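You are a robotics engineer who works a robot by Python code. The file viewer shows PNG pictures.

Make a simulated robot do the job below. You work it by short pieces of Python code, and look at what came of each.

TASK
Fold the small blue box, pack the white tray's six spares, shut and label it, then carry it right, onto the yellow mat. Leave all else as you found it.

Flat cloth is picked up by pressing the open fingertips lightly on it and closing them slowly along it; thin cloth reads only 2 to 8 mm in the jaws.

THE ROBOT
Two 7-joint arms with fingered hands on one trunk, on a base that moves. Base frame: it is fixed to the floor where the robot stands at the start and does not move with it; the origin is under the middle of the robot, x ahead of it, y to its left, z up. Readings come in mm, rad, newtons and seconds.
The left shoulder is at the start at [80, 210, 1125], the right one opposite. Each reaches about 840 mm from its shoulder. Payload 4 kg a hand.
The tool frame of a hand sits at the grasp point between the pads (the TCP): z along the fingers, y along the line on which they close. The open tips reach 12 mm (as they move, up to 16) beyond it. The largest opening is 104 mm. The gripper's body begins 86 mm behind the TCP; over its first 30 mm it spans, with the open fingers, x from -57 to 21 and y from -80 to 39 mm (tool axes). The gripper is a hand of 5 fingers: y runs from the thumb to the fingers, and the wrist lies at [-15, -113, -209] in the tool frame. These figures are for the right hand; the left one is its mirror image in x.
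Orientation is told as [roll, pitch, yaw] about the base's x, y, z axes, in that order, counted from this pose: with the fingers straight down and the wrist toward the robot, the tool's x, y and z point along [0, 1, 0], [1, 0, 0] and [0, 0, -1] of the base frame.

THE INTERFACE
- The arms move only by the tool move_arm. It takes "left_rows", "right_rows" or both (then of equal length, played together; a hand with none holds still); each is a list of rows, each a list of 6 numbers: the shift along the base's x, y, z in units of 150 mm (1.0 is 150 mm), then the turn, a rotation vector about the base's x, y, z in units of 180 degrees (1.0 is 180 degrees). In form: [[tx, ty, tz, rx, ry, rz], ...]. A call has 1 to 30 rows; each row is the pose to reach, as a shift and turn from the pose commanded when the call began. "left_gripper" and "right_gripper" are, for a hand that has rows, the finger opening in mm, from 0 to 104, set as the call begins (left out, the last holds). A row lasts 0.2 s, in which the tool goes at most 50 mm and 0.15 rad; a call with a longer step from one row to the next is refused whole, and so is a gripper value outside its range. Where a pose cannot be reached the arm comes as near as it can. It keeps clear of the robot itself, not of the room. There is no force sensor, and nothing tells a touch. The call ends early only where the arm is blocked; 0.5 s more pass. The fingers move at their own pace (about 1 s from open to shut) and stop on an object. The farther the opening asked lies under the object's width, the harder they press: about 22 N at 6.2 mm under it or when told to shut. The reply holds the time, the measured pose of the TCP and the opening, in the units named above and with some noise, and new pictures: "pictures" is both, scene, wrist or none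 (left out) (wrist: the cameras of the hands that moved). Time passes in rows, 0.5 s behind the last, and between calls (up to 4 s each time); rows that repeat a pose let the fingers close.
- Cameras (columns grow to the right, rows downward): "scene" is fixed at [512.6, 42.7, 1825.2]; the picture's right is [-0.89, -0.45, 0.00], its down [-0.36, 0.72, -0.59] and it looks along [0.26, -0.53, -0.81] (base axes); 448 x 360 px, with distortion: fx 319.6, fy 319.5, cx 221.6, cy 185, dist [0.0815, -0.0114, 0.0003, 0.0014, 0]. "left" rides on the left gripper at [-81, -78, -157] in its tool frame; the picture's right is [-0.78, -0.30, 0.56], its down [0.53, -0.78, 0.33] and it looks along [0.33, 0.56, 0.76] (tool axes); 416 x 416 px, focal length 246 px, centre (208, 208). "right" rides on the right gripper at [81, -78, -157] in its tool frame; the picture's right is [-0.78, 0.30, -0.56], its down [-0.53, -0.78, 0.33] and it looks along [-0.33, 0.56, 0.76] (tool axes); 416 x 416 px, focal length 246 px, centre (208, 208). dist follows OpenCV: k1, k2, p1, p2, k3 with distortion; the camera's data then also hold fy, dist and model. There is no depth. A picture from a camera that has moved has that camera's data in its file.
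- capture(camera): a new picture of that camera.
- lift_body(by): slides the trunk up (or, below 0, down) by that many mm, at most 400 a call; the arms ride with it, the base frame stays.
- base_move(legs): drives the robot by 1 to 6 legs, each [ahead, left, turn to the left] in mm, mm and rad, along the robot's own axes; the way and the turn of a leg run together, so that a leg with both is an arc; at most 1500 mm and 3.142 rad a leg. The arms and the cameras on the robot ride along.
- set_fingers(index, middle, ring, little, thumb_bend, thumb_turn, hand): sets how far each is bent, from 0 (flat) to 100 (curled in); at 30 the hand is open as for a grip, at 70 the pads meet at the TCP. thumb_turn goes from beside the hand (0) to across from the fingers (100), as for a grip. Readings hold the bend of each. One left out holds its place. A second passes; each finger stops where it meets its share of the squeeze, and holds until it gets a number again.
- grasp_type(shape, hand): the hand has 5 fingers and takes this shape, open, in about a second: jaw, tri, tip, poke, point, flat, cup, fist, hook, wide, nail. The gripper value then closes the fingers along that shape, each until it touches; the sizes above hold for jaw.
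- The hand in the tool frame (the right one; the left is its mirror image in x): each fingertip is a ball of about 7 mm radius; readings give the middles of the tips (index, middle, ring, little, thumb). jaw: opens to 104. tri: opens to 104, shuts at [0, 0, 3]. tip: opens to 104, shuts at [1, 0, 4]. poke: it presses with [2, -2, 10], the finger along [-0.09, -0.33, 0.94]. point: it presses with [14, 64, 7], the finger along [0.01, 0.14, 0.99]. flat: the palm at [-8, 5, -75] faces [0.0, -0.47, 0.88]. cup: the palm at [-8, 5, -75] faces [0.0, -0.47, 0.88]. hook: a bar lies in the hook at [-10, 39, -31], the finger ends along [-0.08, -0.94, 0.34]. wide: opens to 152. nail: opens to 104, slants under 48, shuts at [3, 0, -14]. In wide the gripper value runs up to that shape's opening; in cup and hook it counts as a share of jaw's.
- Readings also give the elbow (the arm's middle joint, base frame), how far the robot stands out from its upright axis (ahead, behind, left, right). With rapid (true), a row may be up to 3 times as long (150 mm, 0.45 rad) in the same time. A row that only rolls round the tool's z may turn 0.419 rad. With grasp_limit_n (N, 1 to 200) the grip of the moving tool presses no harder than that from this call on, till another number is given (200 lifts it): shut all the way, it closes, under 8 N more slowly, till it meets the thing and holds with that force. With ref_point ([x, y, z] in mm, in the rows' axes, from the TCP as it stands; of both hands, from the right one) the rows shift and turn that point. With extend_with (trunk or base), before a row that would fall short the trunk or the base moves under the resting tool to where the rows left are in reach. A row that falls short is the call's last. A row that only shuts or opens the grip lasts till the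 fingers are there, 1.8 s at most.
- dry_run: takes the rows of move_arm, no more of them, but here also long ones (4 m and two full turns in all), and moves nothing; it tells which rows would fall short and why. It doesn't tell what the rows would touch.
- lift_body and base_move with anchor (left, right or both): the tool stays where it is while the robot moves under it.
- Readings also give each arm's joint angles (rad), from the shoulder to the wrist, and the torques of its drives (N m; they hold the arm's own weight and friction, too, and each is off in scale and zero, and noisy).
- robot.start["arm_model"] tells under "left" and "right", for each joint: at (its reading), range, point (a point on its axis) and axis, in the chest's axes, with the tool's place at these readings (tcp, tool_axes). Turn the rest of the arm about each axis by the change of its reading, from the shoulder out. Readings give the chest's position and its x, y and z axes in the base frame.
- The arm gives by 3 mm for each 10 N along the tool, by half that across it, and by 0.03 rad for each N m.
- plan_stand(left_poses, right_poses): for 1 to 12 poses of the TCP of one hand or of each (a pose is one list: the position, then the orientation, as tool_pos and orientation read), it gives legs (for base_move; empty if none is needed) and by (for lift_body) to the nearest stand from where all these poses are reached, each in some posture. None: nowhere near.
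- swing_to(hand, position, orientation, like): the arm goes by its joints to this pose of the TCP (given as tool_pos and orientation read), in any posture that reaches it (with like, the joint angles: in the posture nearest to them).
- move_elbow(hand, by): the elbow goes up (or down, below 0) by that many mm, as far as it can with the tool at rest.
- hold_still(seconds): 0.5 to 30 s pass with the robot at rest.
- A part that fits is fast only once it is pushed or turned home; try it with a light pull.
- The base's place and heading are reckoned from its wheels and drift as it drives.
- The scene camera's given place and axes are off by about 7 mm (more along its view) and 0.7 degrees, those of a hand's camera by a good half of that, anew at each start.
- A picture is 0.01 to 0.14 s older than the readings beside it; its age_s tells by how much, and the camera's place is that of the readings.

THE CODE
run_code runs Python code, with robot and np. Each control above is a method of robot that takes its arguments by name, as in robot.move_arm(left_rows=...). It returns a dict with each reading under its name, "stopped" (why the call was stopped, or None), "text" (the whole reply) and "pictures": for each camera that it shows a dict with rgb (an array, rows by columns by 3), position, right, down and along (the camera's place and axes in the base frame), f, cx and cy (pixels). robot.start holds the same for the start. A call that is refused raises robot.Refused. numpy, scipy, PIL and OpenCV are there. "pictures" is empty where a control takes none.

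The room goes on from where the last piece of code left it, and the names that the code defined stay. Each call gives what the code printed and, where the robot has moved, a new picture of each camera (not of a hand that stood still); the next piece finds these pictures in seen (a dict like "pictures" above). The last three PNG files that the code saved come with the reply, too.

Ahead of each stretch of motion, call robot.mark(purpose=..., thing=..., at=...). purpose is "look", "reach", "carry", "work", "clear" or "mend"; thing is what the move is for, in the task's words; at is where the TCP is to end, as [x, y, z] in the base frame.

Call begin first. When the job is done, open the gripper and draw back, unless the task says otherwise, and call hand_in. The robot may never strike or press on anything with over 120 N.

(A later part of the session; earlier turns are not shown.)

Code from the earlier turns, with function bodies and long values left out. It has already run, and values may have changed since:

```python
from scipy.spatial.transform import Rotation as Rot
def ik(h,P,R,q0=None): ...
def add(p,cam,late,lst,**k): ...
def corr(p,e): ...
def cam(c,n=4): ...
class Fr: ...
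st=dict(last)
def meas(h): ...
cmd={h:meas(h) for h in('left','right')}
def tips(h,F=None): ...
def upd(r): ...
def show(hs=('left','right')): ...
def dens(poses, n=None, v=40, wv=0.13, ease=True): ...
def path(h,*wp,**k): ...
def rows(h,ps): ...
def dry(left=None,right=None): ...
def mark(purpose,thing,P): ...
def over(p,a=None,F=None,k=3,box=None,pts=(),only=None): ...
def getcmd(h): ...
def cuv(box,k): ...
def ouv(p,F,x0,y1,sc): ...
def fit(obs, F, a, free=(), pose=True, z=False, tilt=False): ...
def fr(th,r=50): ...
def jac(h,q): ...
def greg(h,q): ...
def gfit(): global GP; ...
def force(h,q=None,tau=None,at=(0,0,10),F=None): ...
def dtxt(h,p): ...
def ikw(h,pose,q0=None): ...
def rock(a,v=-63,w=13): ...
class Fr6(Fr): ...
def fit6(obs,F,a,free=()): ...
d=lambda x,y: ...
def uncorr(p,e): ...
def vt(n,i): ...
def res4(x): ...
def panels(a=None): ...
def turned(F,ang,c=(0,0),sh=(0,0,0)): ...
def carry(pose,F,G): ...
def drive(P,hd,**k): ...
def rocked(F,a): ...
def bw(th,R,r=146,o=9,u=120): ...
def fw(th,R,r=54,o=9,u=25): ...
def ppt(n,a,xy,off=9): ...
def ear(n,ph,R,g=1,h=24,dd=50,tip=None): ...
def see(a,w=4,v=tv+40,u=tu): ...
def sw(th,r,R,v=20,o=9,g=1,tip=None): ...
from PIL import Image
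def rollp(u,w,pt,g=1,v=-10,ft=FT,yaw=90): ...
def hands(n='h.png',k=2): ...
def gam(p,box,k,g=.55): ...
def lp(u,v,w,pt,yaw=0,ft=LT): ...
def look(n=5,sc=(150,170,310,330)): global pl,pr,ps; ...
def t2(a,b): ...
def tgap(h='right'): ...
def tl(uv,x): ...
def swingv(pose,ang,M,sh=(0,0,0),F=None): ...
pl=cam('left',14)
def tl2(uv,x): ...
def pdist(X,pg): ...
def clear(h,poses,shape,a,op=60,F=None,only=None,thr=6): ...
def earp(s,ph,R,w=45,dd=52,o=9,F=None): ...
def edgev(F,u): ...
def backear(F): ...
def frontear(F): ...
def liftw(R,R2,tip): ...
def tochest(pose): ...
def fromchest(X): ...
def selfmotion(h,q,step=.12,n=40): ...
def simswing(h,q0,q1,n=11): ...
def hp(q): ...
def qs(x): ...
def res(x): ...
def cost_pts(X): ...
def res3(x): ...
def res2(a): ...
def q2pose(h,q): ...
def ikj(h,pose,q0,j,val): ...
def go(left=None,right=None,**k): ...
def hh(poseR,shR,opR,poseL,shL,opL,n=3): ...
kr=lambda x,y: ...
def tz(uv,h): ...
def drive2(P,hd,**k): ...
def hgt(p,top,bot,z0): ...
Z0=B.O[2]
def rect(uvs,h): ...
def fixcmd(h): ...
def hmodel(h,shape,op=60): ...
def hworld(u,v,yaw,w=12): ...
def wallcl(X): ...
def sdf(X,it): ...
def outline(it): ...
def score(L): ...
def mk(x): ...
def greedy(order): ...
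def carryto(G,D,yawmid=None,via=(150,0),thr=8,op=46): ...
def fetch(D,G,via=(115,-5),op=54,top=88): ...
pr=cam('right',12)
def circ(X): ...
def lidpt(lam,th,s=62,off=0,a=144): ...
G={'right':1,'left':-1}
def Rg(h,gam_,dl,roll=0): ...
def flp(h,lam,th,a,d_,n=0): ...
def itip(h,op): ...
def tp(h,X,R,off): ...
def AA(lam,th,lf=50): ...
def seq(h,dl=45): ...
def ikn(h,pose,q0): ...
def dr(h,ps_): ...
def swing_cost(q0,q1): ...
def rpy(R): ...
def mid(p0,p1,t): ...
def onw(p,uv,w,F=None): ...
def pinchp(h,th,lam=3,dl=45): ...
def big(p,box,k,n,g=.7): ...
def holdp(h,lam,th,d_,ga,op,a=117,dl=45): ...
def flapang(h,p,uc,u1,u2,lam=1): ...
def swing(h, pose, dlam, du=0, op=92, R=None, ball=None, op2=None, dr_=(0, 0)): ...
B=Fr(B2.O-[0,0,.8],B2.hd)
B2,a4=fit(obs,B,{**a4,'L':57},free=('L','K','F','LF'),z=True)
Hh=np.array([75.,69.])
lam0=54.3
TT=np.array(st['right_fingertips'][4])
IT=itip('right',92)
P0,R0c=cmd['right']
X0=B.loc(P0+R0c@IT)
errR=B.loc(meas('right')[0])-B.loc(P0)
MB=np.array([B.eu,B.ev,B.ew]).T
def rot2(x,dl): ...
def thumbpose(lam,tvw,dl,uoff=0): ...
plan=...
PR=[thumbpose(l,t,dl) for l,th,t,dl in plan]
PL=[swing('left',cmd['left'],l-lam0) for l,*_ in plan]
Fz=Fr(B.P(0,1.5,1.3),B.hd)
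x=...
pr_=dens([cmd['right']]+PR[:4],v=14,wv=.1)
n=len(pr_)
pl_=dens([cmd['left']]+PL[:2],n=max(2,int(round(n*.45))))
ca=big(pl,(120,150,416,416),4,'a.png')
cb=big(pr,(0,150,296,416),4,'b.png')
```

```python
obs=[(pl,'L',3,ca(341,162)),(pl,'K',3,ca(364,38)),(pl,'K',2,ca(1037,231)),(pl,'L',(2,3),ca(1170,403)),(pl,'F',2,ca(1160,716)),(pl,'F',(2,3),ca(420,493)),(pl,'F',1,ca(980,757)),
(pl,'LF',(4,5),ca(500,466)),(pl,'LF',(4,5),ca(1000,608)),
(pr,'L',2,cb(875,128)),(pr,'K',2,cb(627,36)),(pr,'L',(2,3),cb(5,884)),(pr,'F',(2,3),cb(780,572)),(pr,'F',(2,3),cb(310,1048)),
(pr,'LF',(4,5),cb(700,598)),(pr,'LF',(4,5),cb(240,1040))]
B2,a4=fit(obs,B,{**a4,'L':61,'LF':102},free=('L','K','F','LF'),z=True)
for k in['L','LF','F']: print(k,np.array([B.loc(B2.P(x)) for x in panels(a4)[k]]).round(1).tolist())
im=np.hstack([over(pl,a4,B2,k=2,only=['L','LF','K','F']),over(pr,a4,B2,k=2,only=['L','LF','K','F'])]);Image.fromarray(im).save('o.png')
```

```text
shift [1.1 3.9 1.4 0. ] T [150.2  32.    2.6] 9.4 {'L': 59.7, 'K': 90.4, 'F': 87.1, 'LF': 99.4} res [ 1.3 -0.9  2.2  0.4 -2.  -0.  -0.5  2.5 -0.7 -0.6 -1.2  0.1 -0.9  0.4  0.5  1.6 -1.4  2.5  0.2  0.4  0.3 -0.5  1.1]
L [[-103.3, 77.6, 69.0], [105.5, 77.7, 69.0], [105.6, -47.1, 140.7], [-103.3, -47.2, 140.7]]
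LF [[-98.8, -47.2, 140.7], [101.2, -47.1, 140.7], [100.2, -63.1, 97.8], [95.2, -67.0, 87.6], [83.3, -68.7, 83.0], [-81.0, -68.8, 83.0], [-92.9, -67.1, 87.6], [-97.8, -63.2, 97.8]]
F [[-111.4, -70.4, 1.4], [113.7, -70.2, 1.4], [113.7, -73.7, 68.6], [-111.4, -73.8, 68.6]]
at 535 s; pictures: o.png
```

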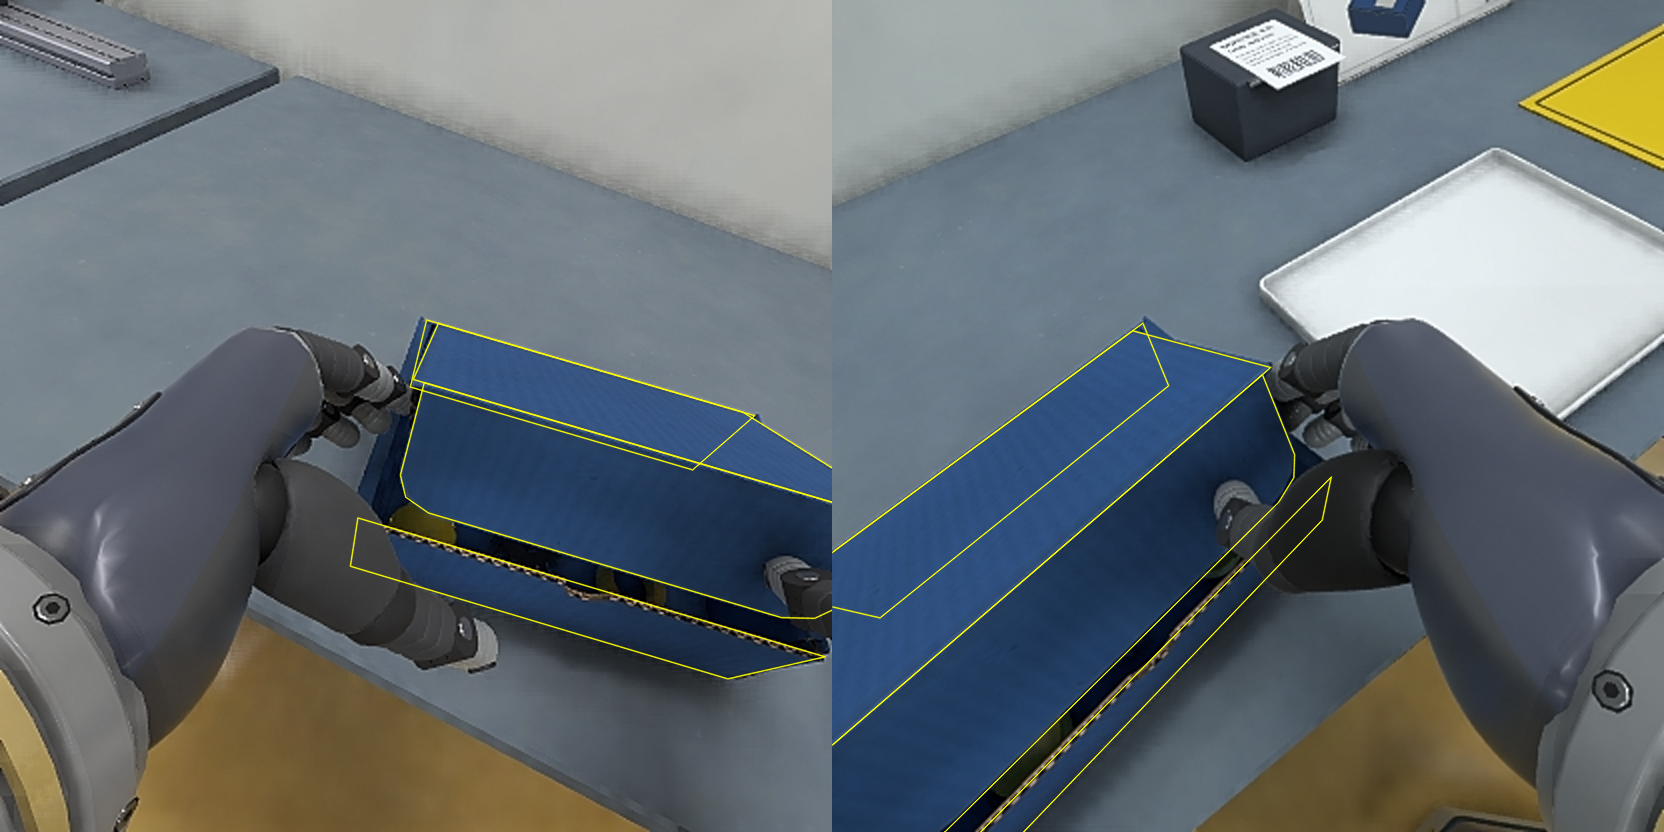

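```python
B=Fr(B2.O-[0,0,1.0],B2.hd);Hh=np.array([74.,68.6])
def tilt(h,R,dd,yaw=0): return Rot.from_euler('z',yaw,degrees=True).as_matrix()@R@Rot.from_euler('y',-G[h]*dd,degrees=True).as_matrix()
print(B.loc(B.O+tilt('right',cmd['right'][1],15)[:,2]).round(2),B.loc(B.O+cmd['right'][1][:,2]).round(2),B.loc(B.O+tilt('left',cmd['left'][1],15)[:,2]).round(2))
pp={h:[swing(h,cmd[h],11*t,R=tilt(h,cmd[h][1],{'left':13,'right':16}[h]*t,{'left':0,'right':-3}[h]*min(1,3*t))) for t in(.2,.4,.6,.8,1)] for h in G}
for h in G:
    e=meas(h)[0]-cmd[h][0];P,R=pp[h][-1];print(h,B.loc(P+e+np.array(st[h+'_fingertips'])@R.T).round(1).tolist())
print(hh(pp['right'][-1],'jaw',92,pp['left'][-1],'jaw',92,2))
```

```text
[-0.28  0.33 -0.9 ] [-0.37  0.52 -0.77] [ 0.43  0.25 -0.87]
right [[105.9, -45.7, 85.9], [108.8, -60.0, 78.7], [117.1, -75.3, 76.1], [124.6, -95.0, 84.9], [59.2, -73.5, 94.0]]
left [[-107.9, -39.7, 86.0], [-120.5, -47.1, 76.9], [-133.7, -53.9, 72.7], [-152.2, -68.1, 78.6], [-57.8, -135.1, 84.6]]
[(10.3, 'wr2', 'cam'), (31.6, 'wr1', 'cam')]
at 535 s; pictures: none, as the robot has not moved
```

```python
pp={h:[swing(h,cmd[h],11*t,R=tilt(h,cmd[h][1],{'left':11,'right':15}[h]*t,{'left':-9*t,'right':-3*min(1,3*t)}[h])) for t in(.2,.4,.6,.8,1)] for h in G}
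print(hh(pp['right'][-1],'jaw',92,pp['left'][-1],'jaw',92,1))
t=robot.dry_run(left_rows=rows('left',pp['left']),right_rows=rows('right',pp['right']))['text'].split('\n')[0];print(t)
if 'every' in t:
    mark('work',"box lid",pp['right'][-1][0]);go(left=pp['left'],right=pp['right']);show()
    look(4,(160,120,350,310));ca=big(pl,(120,150,416,416),4,'a.png');cb=big(pr,(0,150,296,416),4,'b.png')
```

```text
[(34.2, 'wr2', 'cam')]
every row is in reach
t 536.7 stopped None
left tcp [-95.1 -92.   84.6] err [-1.3  0.2  1.3] rot [-0.8 -0.2  0.1] gap 91.9 bend [36.0, 35.0, 35.0, 35.0, 35.0, 98.0]
  tips [[-106.6, -42.2, 83.8], [-121.1, -45.0, 74.4], [-134.9, -49.6, 69.4], [-155.6, -60.9, 74.3], [-73.0, -141.7, 82.6]]
  q [0.382, 0.161, -0.539, 1.965, 0.066, -1.244, 0.89] tau [-1.56, 4.68, -0.97, 5.5, 0.55, 1.35, -0.08]
right tcp [ 60.2 -74.5  90.3] err [ 1.5 -0.1  1. ] rot [ 0.6 -0.1 -0.3] gap 50.9 bend [34.0, 35.0, 35.0, 36.0, 69.0, 100.0]
  tips [[106.0, -45.2, 84.0], [109.9, -58.9, 76.8], [118.1, -74.2, 73.8], [125.6, -94.1, 82.1], [49.3, -77.9, 89.7]]
  q [-0.906, 0.593, 0.501, 1.58, -0.761, -1.564, 1.377] tau [-2.26, 11.59, -5.96, 2.13, 1.22, 1.19, -0.07]
at 537 s; pictures: scene, right, left, s.png, a.png, b.png
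```

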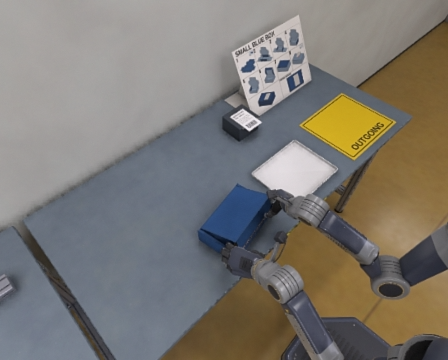

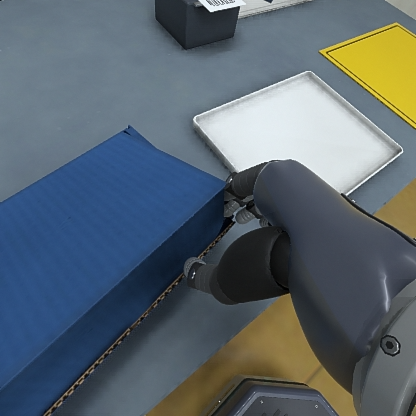

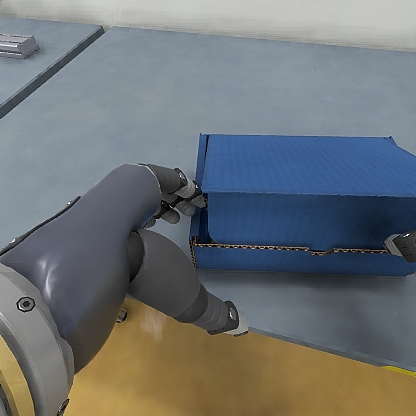

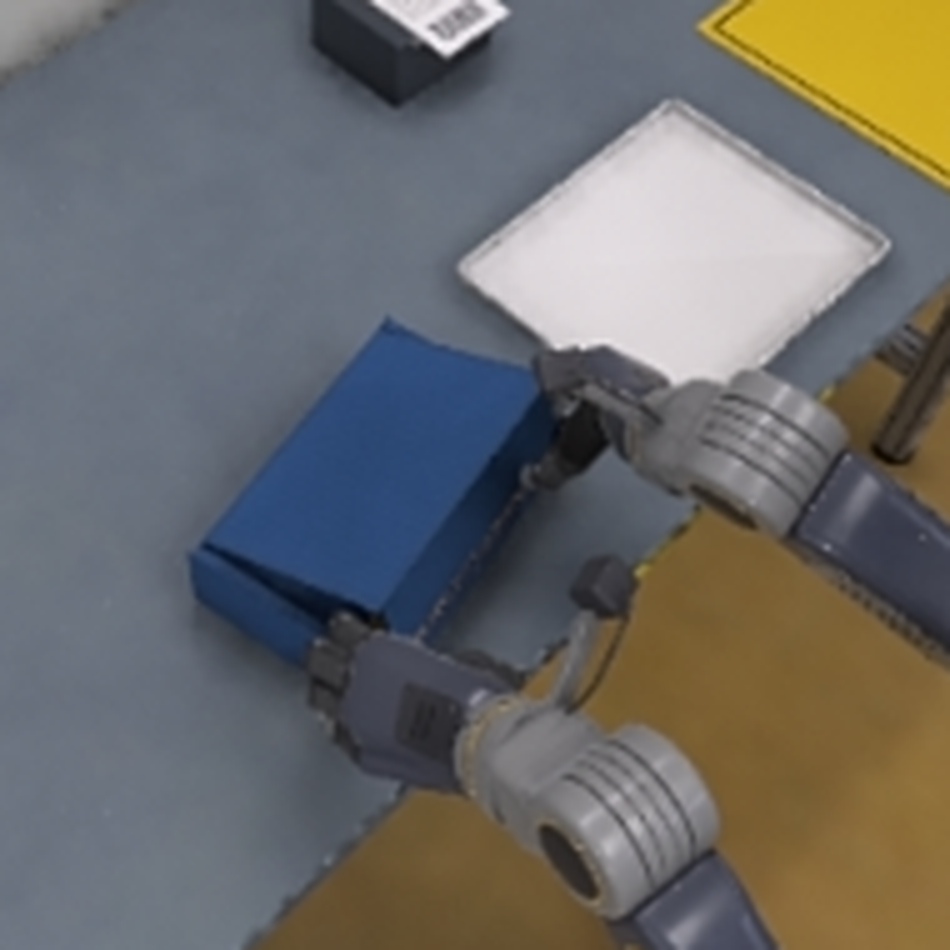

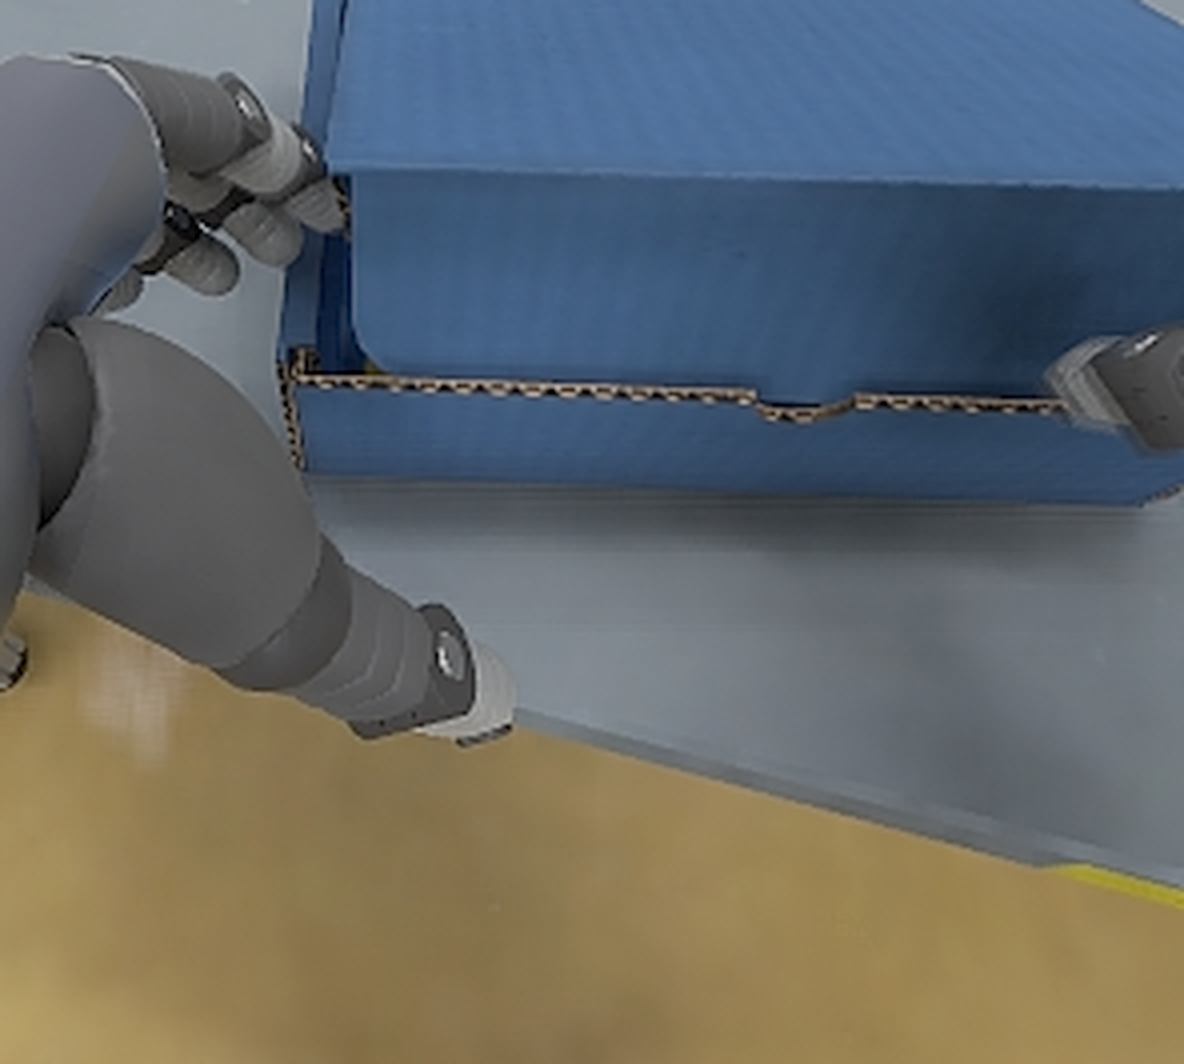

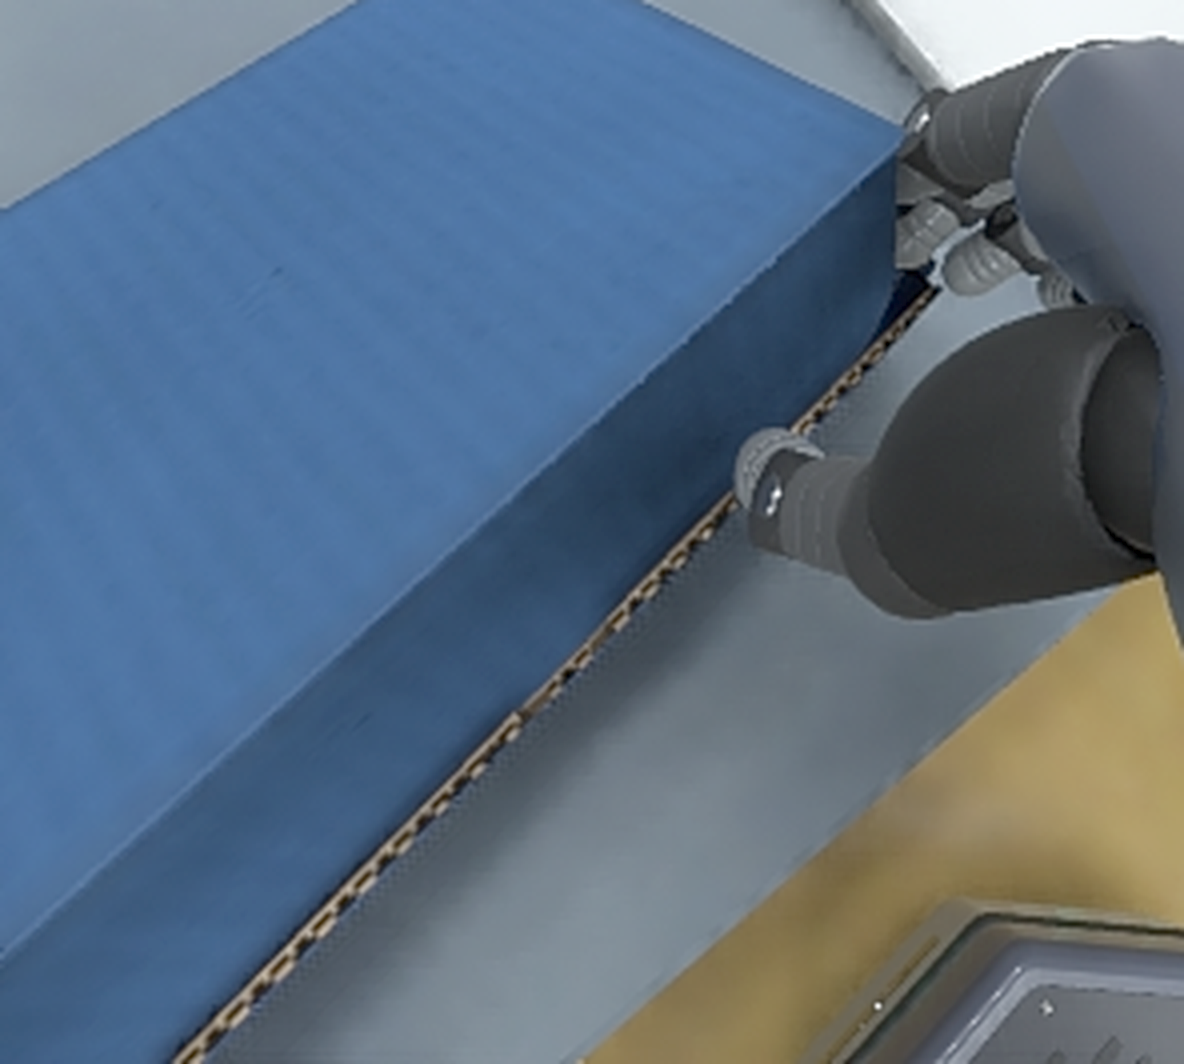

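```python
obs=[(pl,'L',3,ca(328,168)),(pl,'K',3,np.array([200.3,133.5])),(pl,'K',2,np.array([390.5,137.5])),(pl,'L',(2,3),ca(1170,185)),(pl,'F',3,ca(292,378)),(pl,'F',(2,3),ca(1000,406)),(pl,'F',1,ca(1140,505)),(pl,'F',0,ca(303,472)),
(pr,'L',2,cb(903,130)),(pr,'K',2,np.array([129.5,125.5])),(pr,'L',(2,3),cb(5,950)),(pr,'F',2,cb(936,290)),(pr,'F',(2,3),cb(200,1040))]
B2,a4=fit(obs,B,{**a4,'L':71,'LF':95},free=('L','K','F'),z=True)
B=Fr(np.r_[B2.O[:2],Z0+1.5],B2.hd);print(panels(a4)['L'].round(1).tolist())
for h in G: print(h,tips(h).round(1).tolist())
LT=(-6+17,53.5,4)  # left middle tip at opening 92
Rp=(-25,-20,0,0);P0,R0c=cmd['left']
p_out=(P0-B.eu*14+B.ew*12,R0c);p_top=B.pose((-45,-42,136),Rp,LT);p_up=(B.P(-112,-92,128),mid(cmd['left'],p_top,.45));p_on=B.pose((-45,-40,116),Rp,LT)
pl_=path('left',p_out,p_up,p_top,p_on,v=[20,35,35,20]);print(len(pl_),dr('left',pl_))
print(clear('left',dens([cmd['left']]+pl_,v=5)[3:],'jaw',{**a4,'LL':90},92,thr=4)[:6]);print(min(hh(cmd['right'],'jaw',92,p,'jaw',92,1) for p in pl_))
```

```text
shift [-0.9  3.7  0.9  1.5] T [148.8  35.5   2.5] 10.9 {'L': 69.3, 'K': 89.3, 'F': 87.4} res [-0.3 -1.6  2.6 -0.4 -2.4 -1.1 -0.2  0.5 -0.9 -1.4 -1.4  0.2  1.8  0.5  1.9  1.7 -1.9  1.8  0.2  1.6 -0.6  1.2]
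[[-104.4, 75.0, 67.6], [104.4, 75.0, 67.6], [104.4, -59.0, 120.0], [-104.4, -59.0, 120.0]]
right [[105.5, -51.7, 84.0], [109.0, -65.5, 76.9], [116.8, -81.1, 73.8], [123.8, -101.1, 82.2], [47.9, -82.9, 89.8]]
left [[-106.9, -43.0, 83.9], [-121.5, -45.4, 74.4], [-135.5, -49.7, 69.5], [-156.4, -60.4, 74.4], [-76.0, -143.4, 82.6]]
10 every row is in reach
[(('L', 'itip'), (np.float64(-7.6), 22)), (('L', 'mtip'), (np.float64(-4.9), 22)), (('L', 'rtip'), (np.float64(0.6), 22)), (('LF', 'itip'), (2.3, 21)), (('L', 'idip'), (np.float64(3.4), 22))]
[(-4.7, 'wr2', 'cam')]
at 537 s; pictures: scene
```

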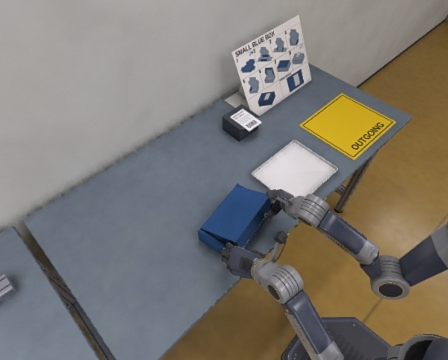

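```python
Rp=(-48,-20,0,0)
p_top=B.pose((-62,-36,137),Rp,LT);p_up=(B.P(-130,-84,126),mid(cmd['left'],p_top,.5));p_on=B.pose((-62,-34,122),Rp,LT)
pl_=path('left',p_out,p_up,p_top,p_on,v=[20,35,35,20])
print(clear('left',dens([cmd['left']]+pl_,v=5)[3:],'jaw',{**a4,'LL':90},92,thr=4)[:6]);m_=min(hh(cmd['right'],'jaw',92,p,'jaw',92,1) for p in pl_);print(m_)
t=dr('left',pl_);print(t)
if 'every' in t and m_[0][0]>15:
    mark('reach',"box lid",p_on[0]);go(left=pl_);show(['left'])
    look(3,(160,120,350,310))
```

```text
[(('L', 'itip'), (np.float64(-1.7), 19)), (('L', 'mtip'), (np.float64(2.9), 19)), (('LF', 'itip'), (4.0, 19))]
[(46.8, 'wr2', 'cam')]
every row is in reach
t 539.9 stopped None
left tcp [-91.8 -75.5 107.5] err [1.2 1.2 0. ] rot [-0.7  0.6 -0.1] gap 91.4 bend [34.0, 35.0, 35.0, 35.0, 35.0, 98.0]
  tips [[-48.8, -45.2, 122.7], [-61.2, -32.3, 121.5], [-71.7, -21.8, 125.6], [-89.3, -15.2, 140.6], [-128.2, -109.6, 85.9]]
  q [0.59, 0.398, -0.602, 1.792, 0.787, -1.248, -0.524] tau [0.23, 6.29, 0.95, 5.14, 0.63, 0.69, -0.08]
at 540 s; pictures: scene, right, left, h.png, s.png
```

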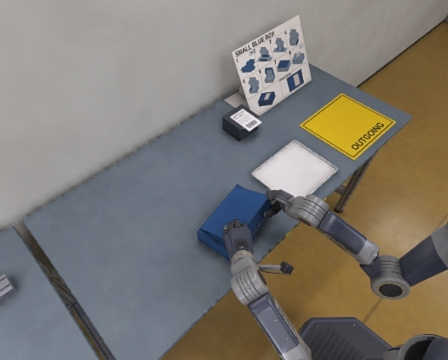

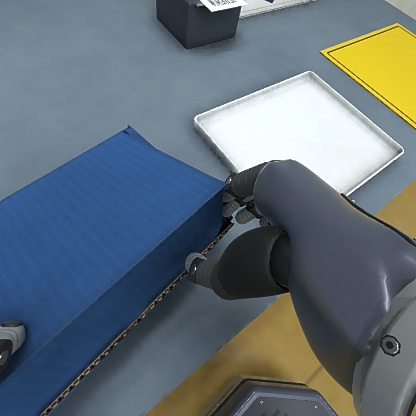

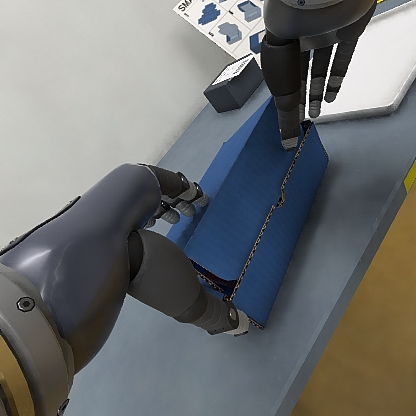

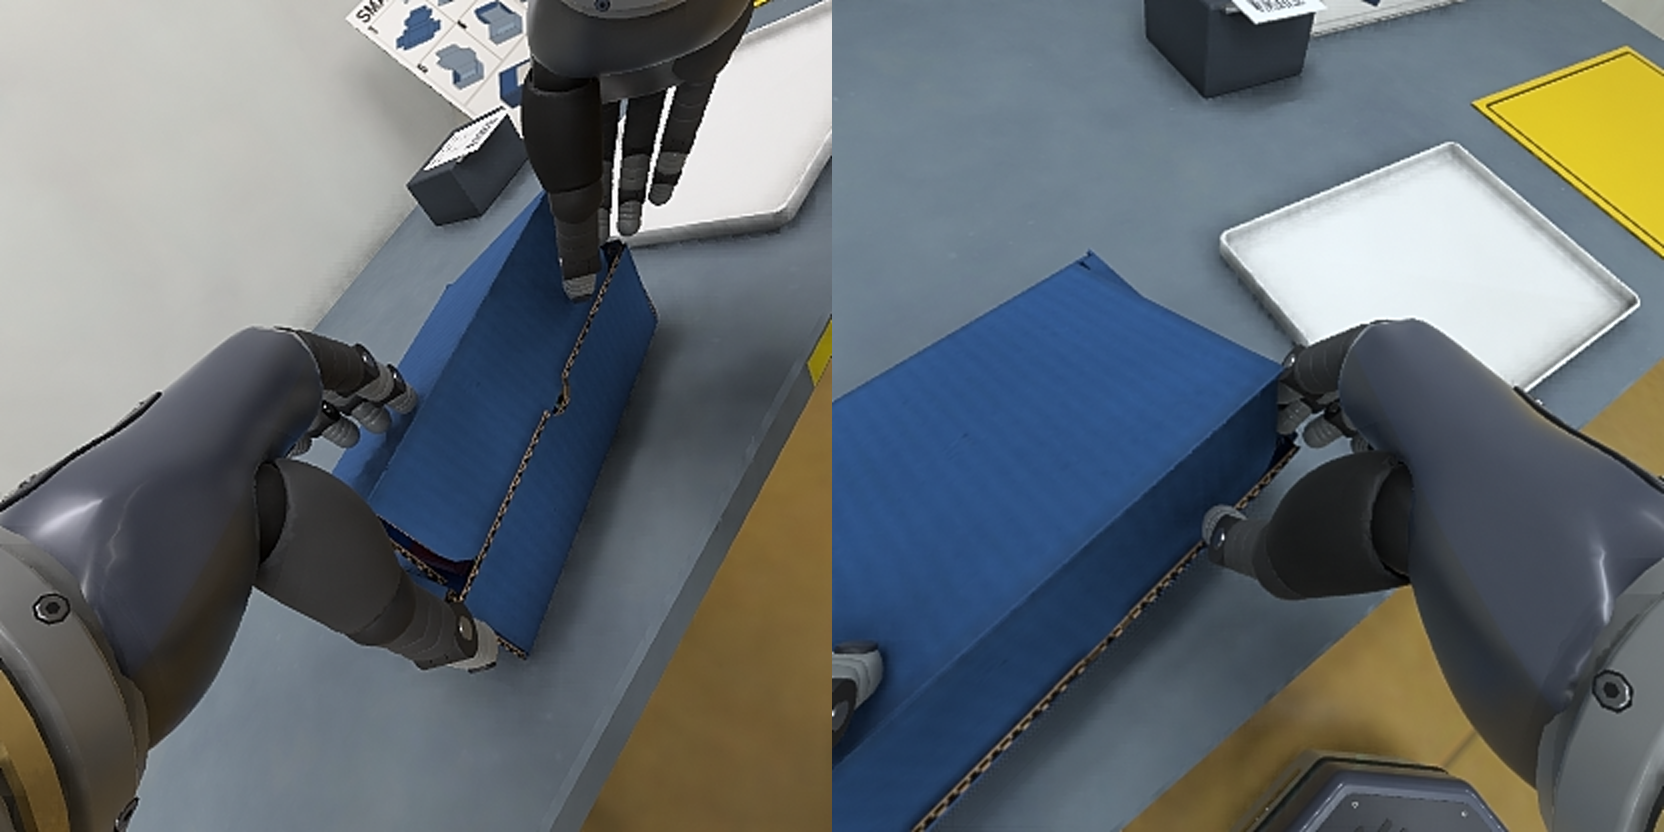

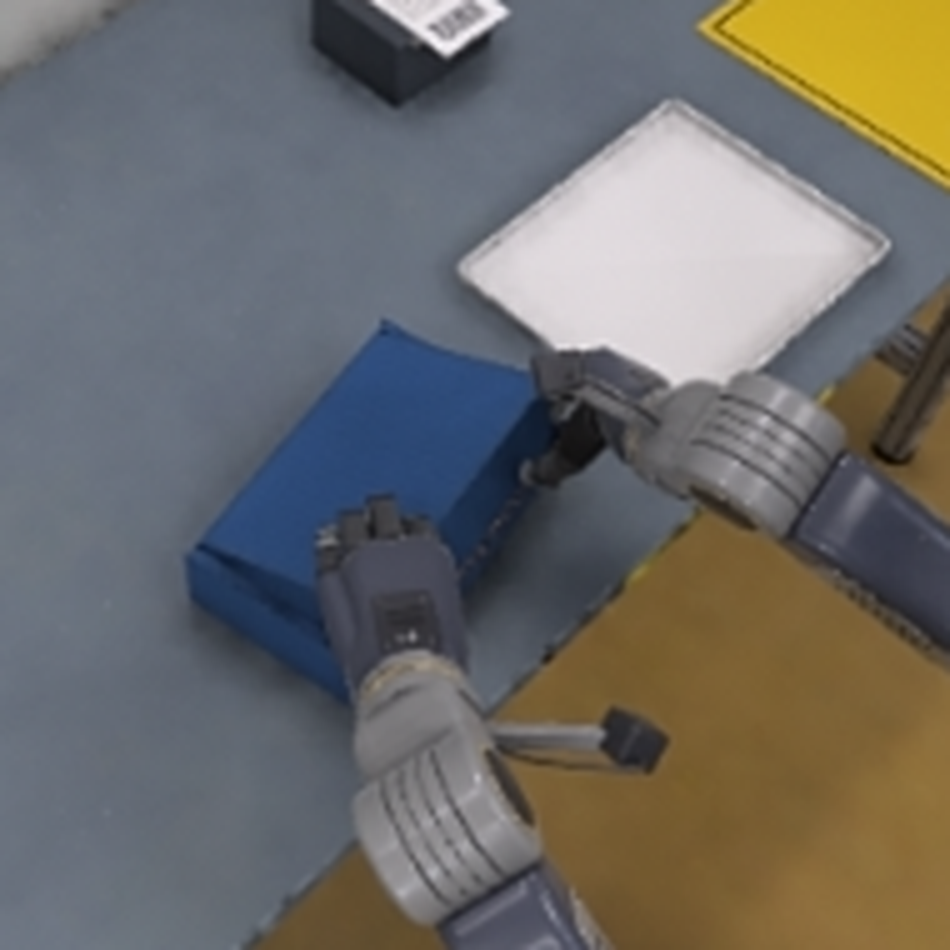

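```python
P0,R0c=cmd['right'];tgt=B.pose((215,-45,170),(-8,-50))
pr_=path('right',(P0+B.eu*16-B.ev*6+B.ew*10,R0c),(B.P(135,-85,135),mid(cmd['right'],tgt,.35)),tgt,v=[14,35,40])
PL0,RL0=cmd['left']
def pz(t): return (PL0-B.ev*(10*np.sin(t*np.pi/2))-B.ew*47*t,RL0)
pl_=[pz(0)]*2+[pz(t) for t in(.12,.28,.44,.6,.75,.87,.95,1)]
print(len(pr_),dr('right',pr_),clear('right',pr_,'jaw',{**a4,'LR':90},92,thr=4)[:3])
mark('work',"box lid",pl_[-1][0]);go(left=pl_,right=pr_);show();print(force('left'))
look(4,(160,120,350,310))
```

```text
12 every row is in reach [(('LR', 'itip'), (-0.1, 0))]
t 542.8 stopped None
left tcp [-92.8 -85.5  60.3] err [ 0.3  1.2 -0.2] rot [-0.7  0.5 -0.2] gap 91.8 bend [35.0, 34.0, 35.0, 35.0, 35.0, 98.0]
  tips [[-51.3, -56.0, 73.8], [-61.8, -42.1, 74.7], [-72.6, -31.8, 78.6], [-90.2, -25.3, 93.5], [-129.3, -119.5, 38.6]]
  q [0.62, 0.265, -0.609, 1.756, 0.777, -1.164, -0.663] tau [-0.19, 5.24, 0.51, 5.05, 0.47, 0.77, 0.0]
right tcp [215.1 -46.1 169.1] err [ 0.1 -1.1 -0.9] rot [0.7 0.4 0.1] gap 41.6 bend [37.0, 35.0, 35.0, 36.0, 72.0, 100.0]
  tips [[213.3, -9.6, 203.5], [230.8, -10.6, 206.3], [247.6, -15.8, 209.8], [261.2, -32.1, 218.1], [214.0, -48.3, 161.2]]
  q [-0.403, 0.15, 0.407, 1.859, -0.016, -0.487, -0.035] tau [0.05, 7.18, -1.38, 3.76, 0.0, 1.52, 0.12]
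[-1.4 -0.9 -0.9]
at 543 s; pictures: scene, right, left, h.png, s.png
```

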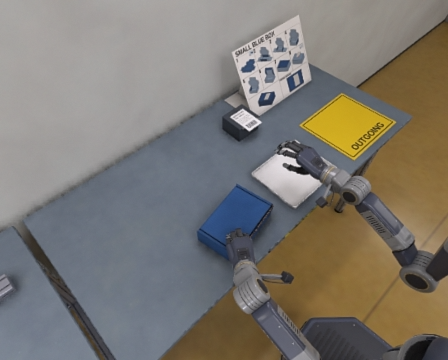

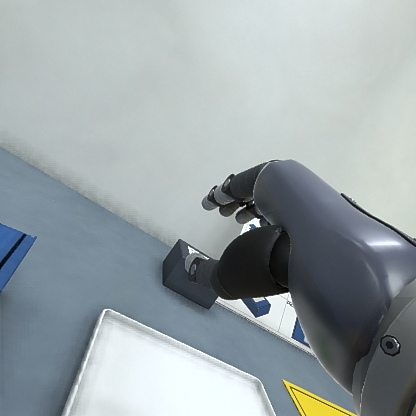

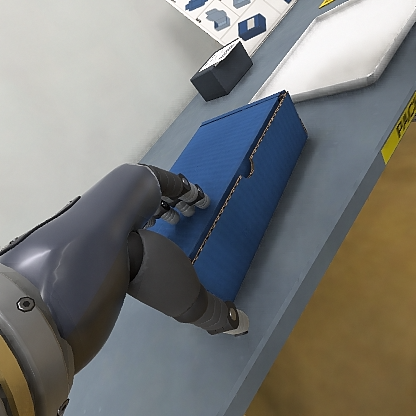

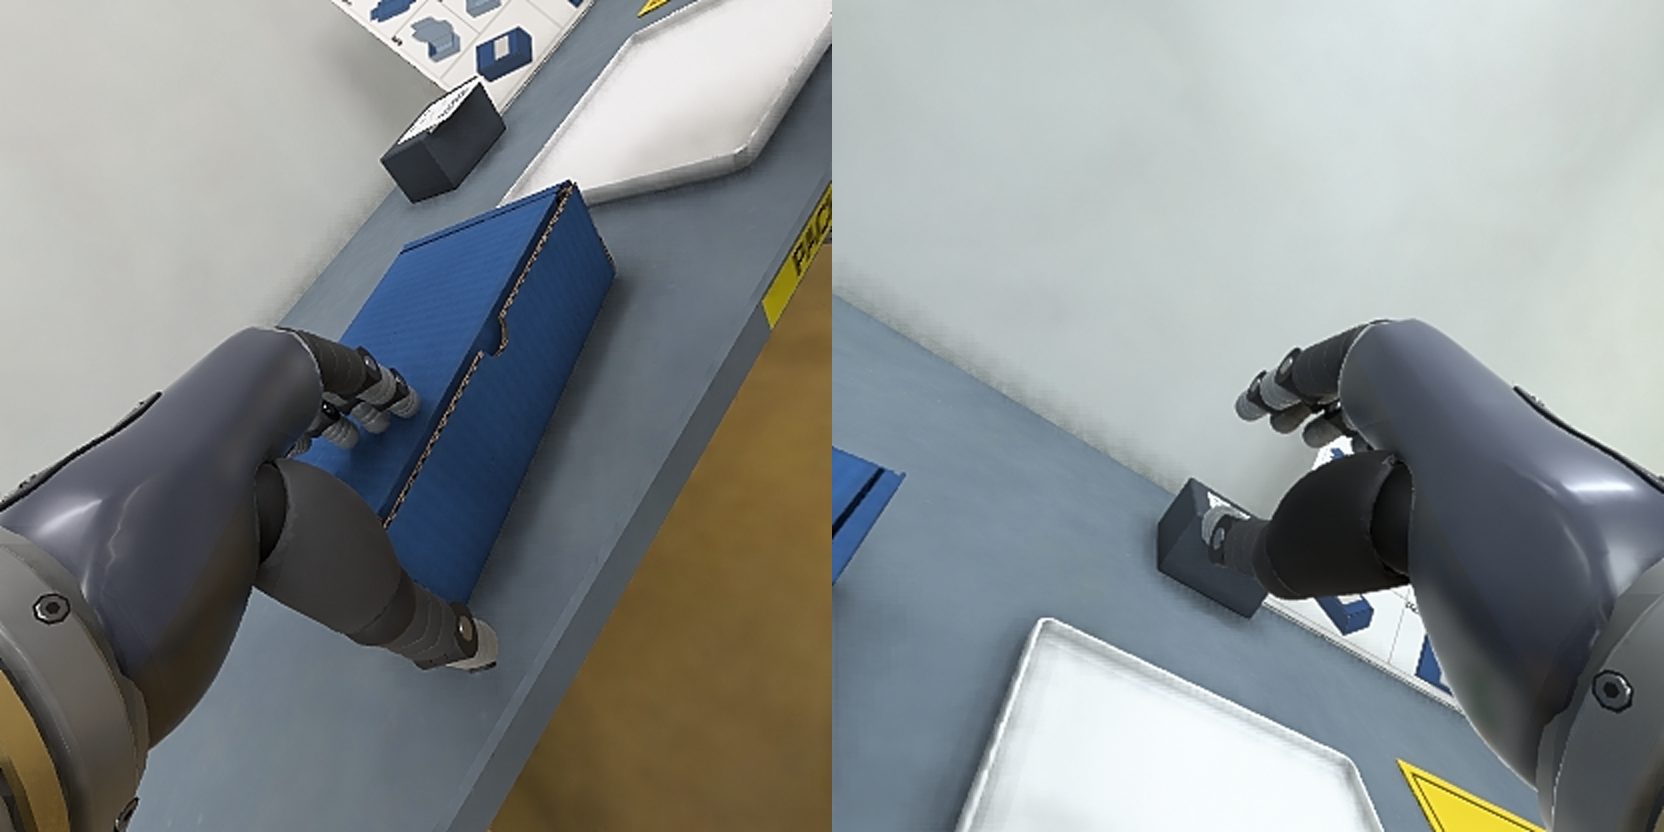

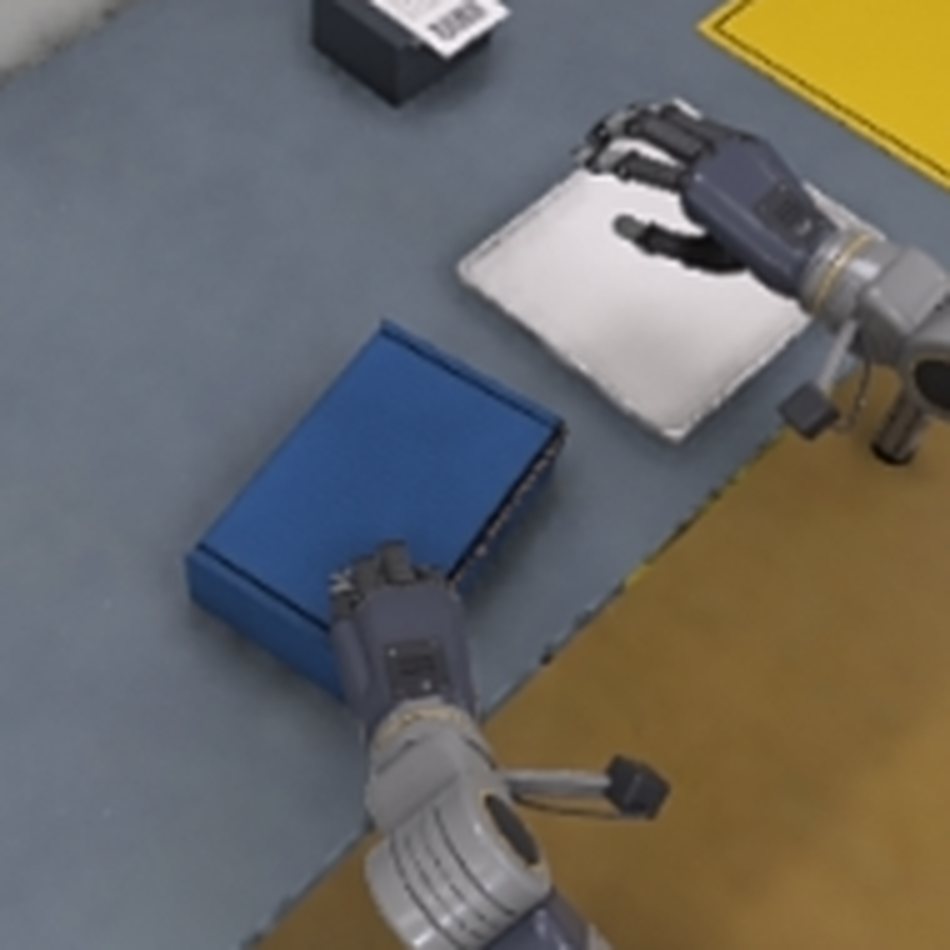

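```python
P,R=cmd['left'];pp=path('left',(P-B.ew*6,R),v=3)
mark('work',"box lid",pp[-1][0]);go(left=pp);show(['left']);print(force('left'))
look(4,(160,120,350,310));ca=big(pl,(150,70,330,290),5,'a.png')
```

```text
t 543.5 stopped None
left tcp [-92.4 -85.7  56. ] err [0.6 1.  1.5] rot [-0.8  0.4 -0.2] gap 91.7 bend [35.0, 34.0, 35.0, 35.0, 35.0, 98.0]
  tips [[-50.4, -55.4, 71.3], [-61.5, -42.4, 70.5], [-72.3, -32.1, 74.4], [-89.9, -25.6, 89.3], [-128.9, -119.7, 34.2]]
  q [0.621, 0.255, -0.609, 1.747, 0.778, -1.152, -0.679] tau [-0.26, 4.61, 0.13, 4.52, 0.4, 0.6, -0.04]
[-0.9 -0.6 -2.4]
at 543 s; pictures: scene, left, h.png, s.png, a.png
```

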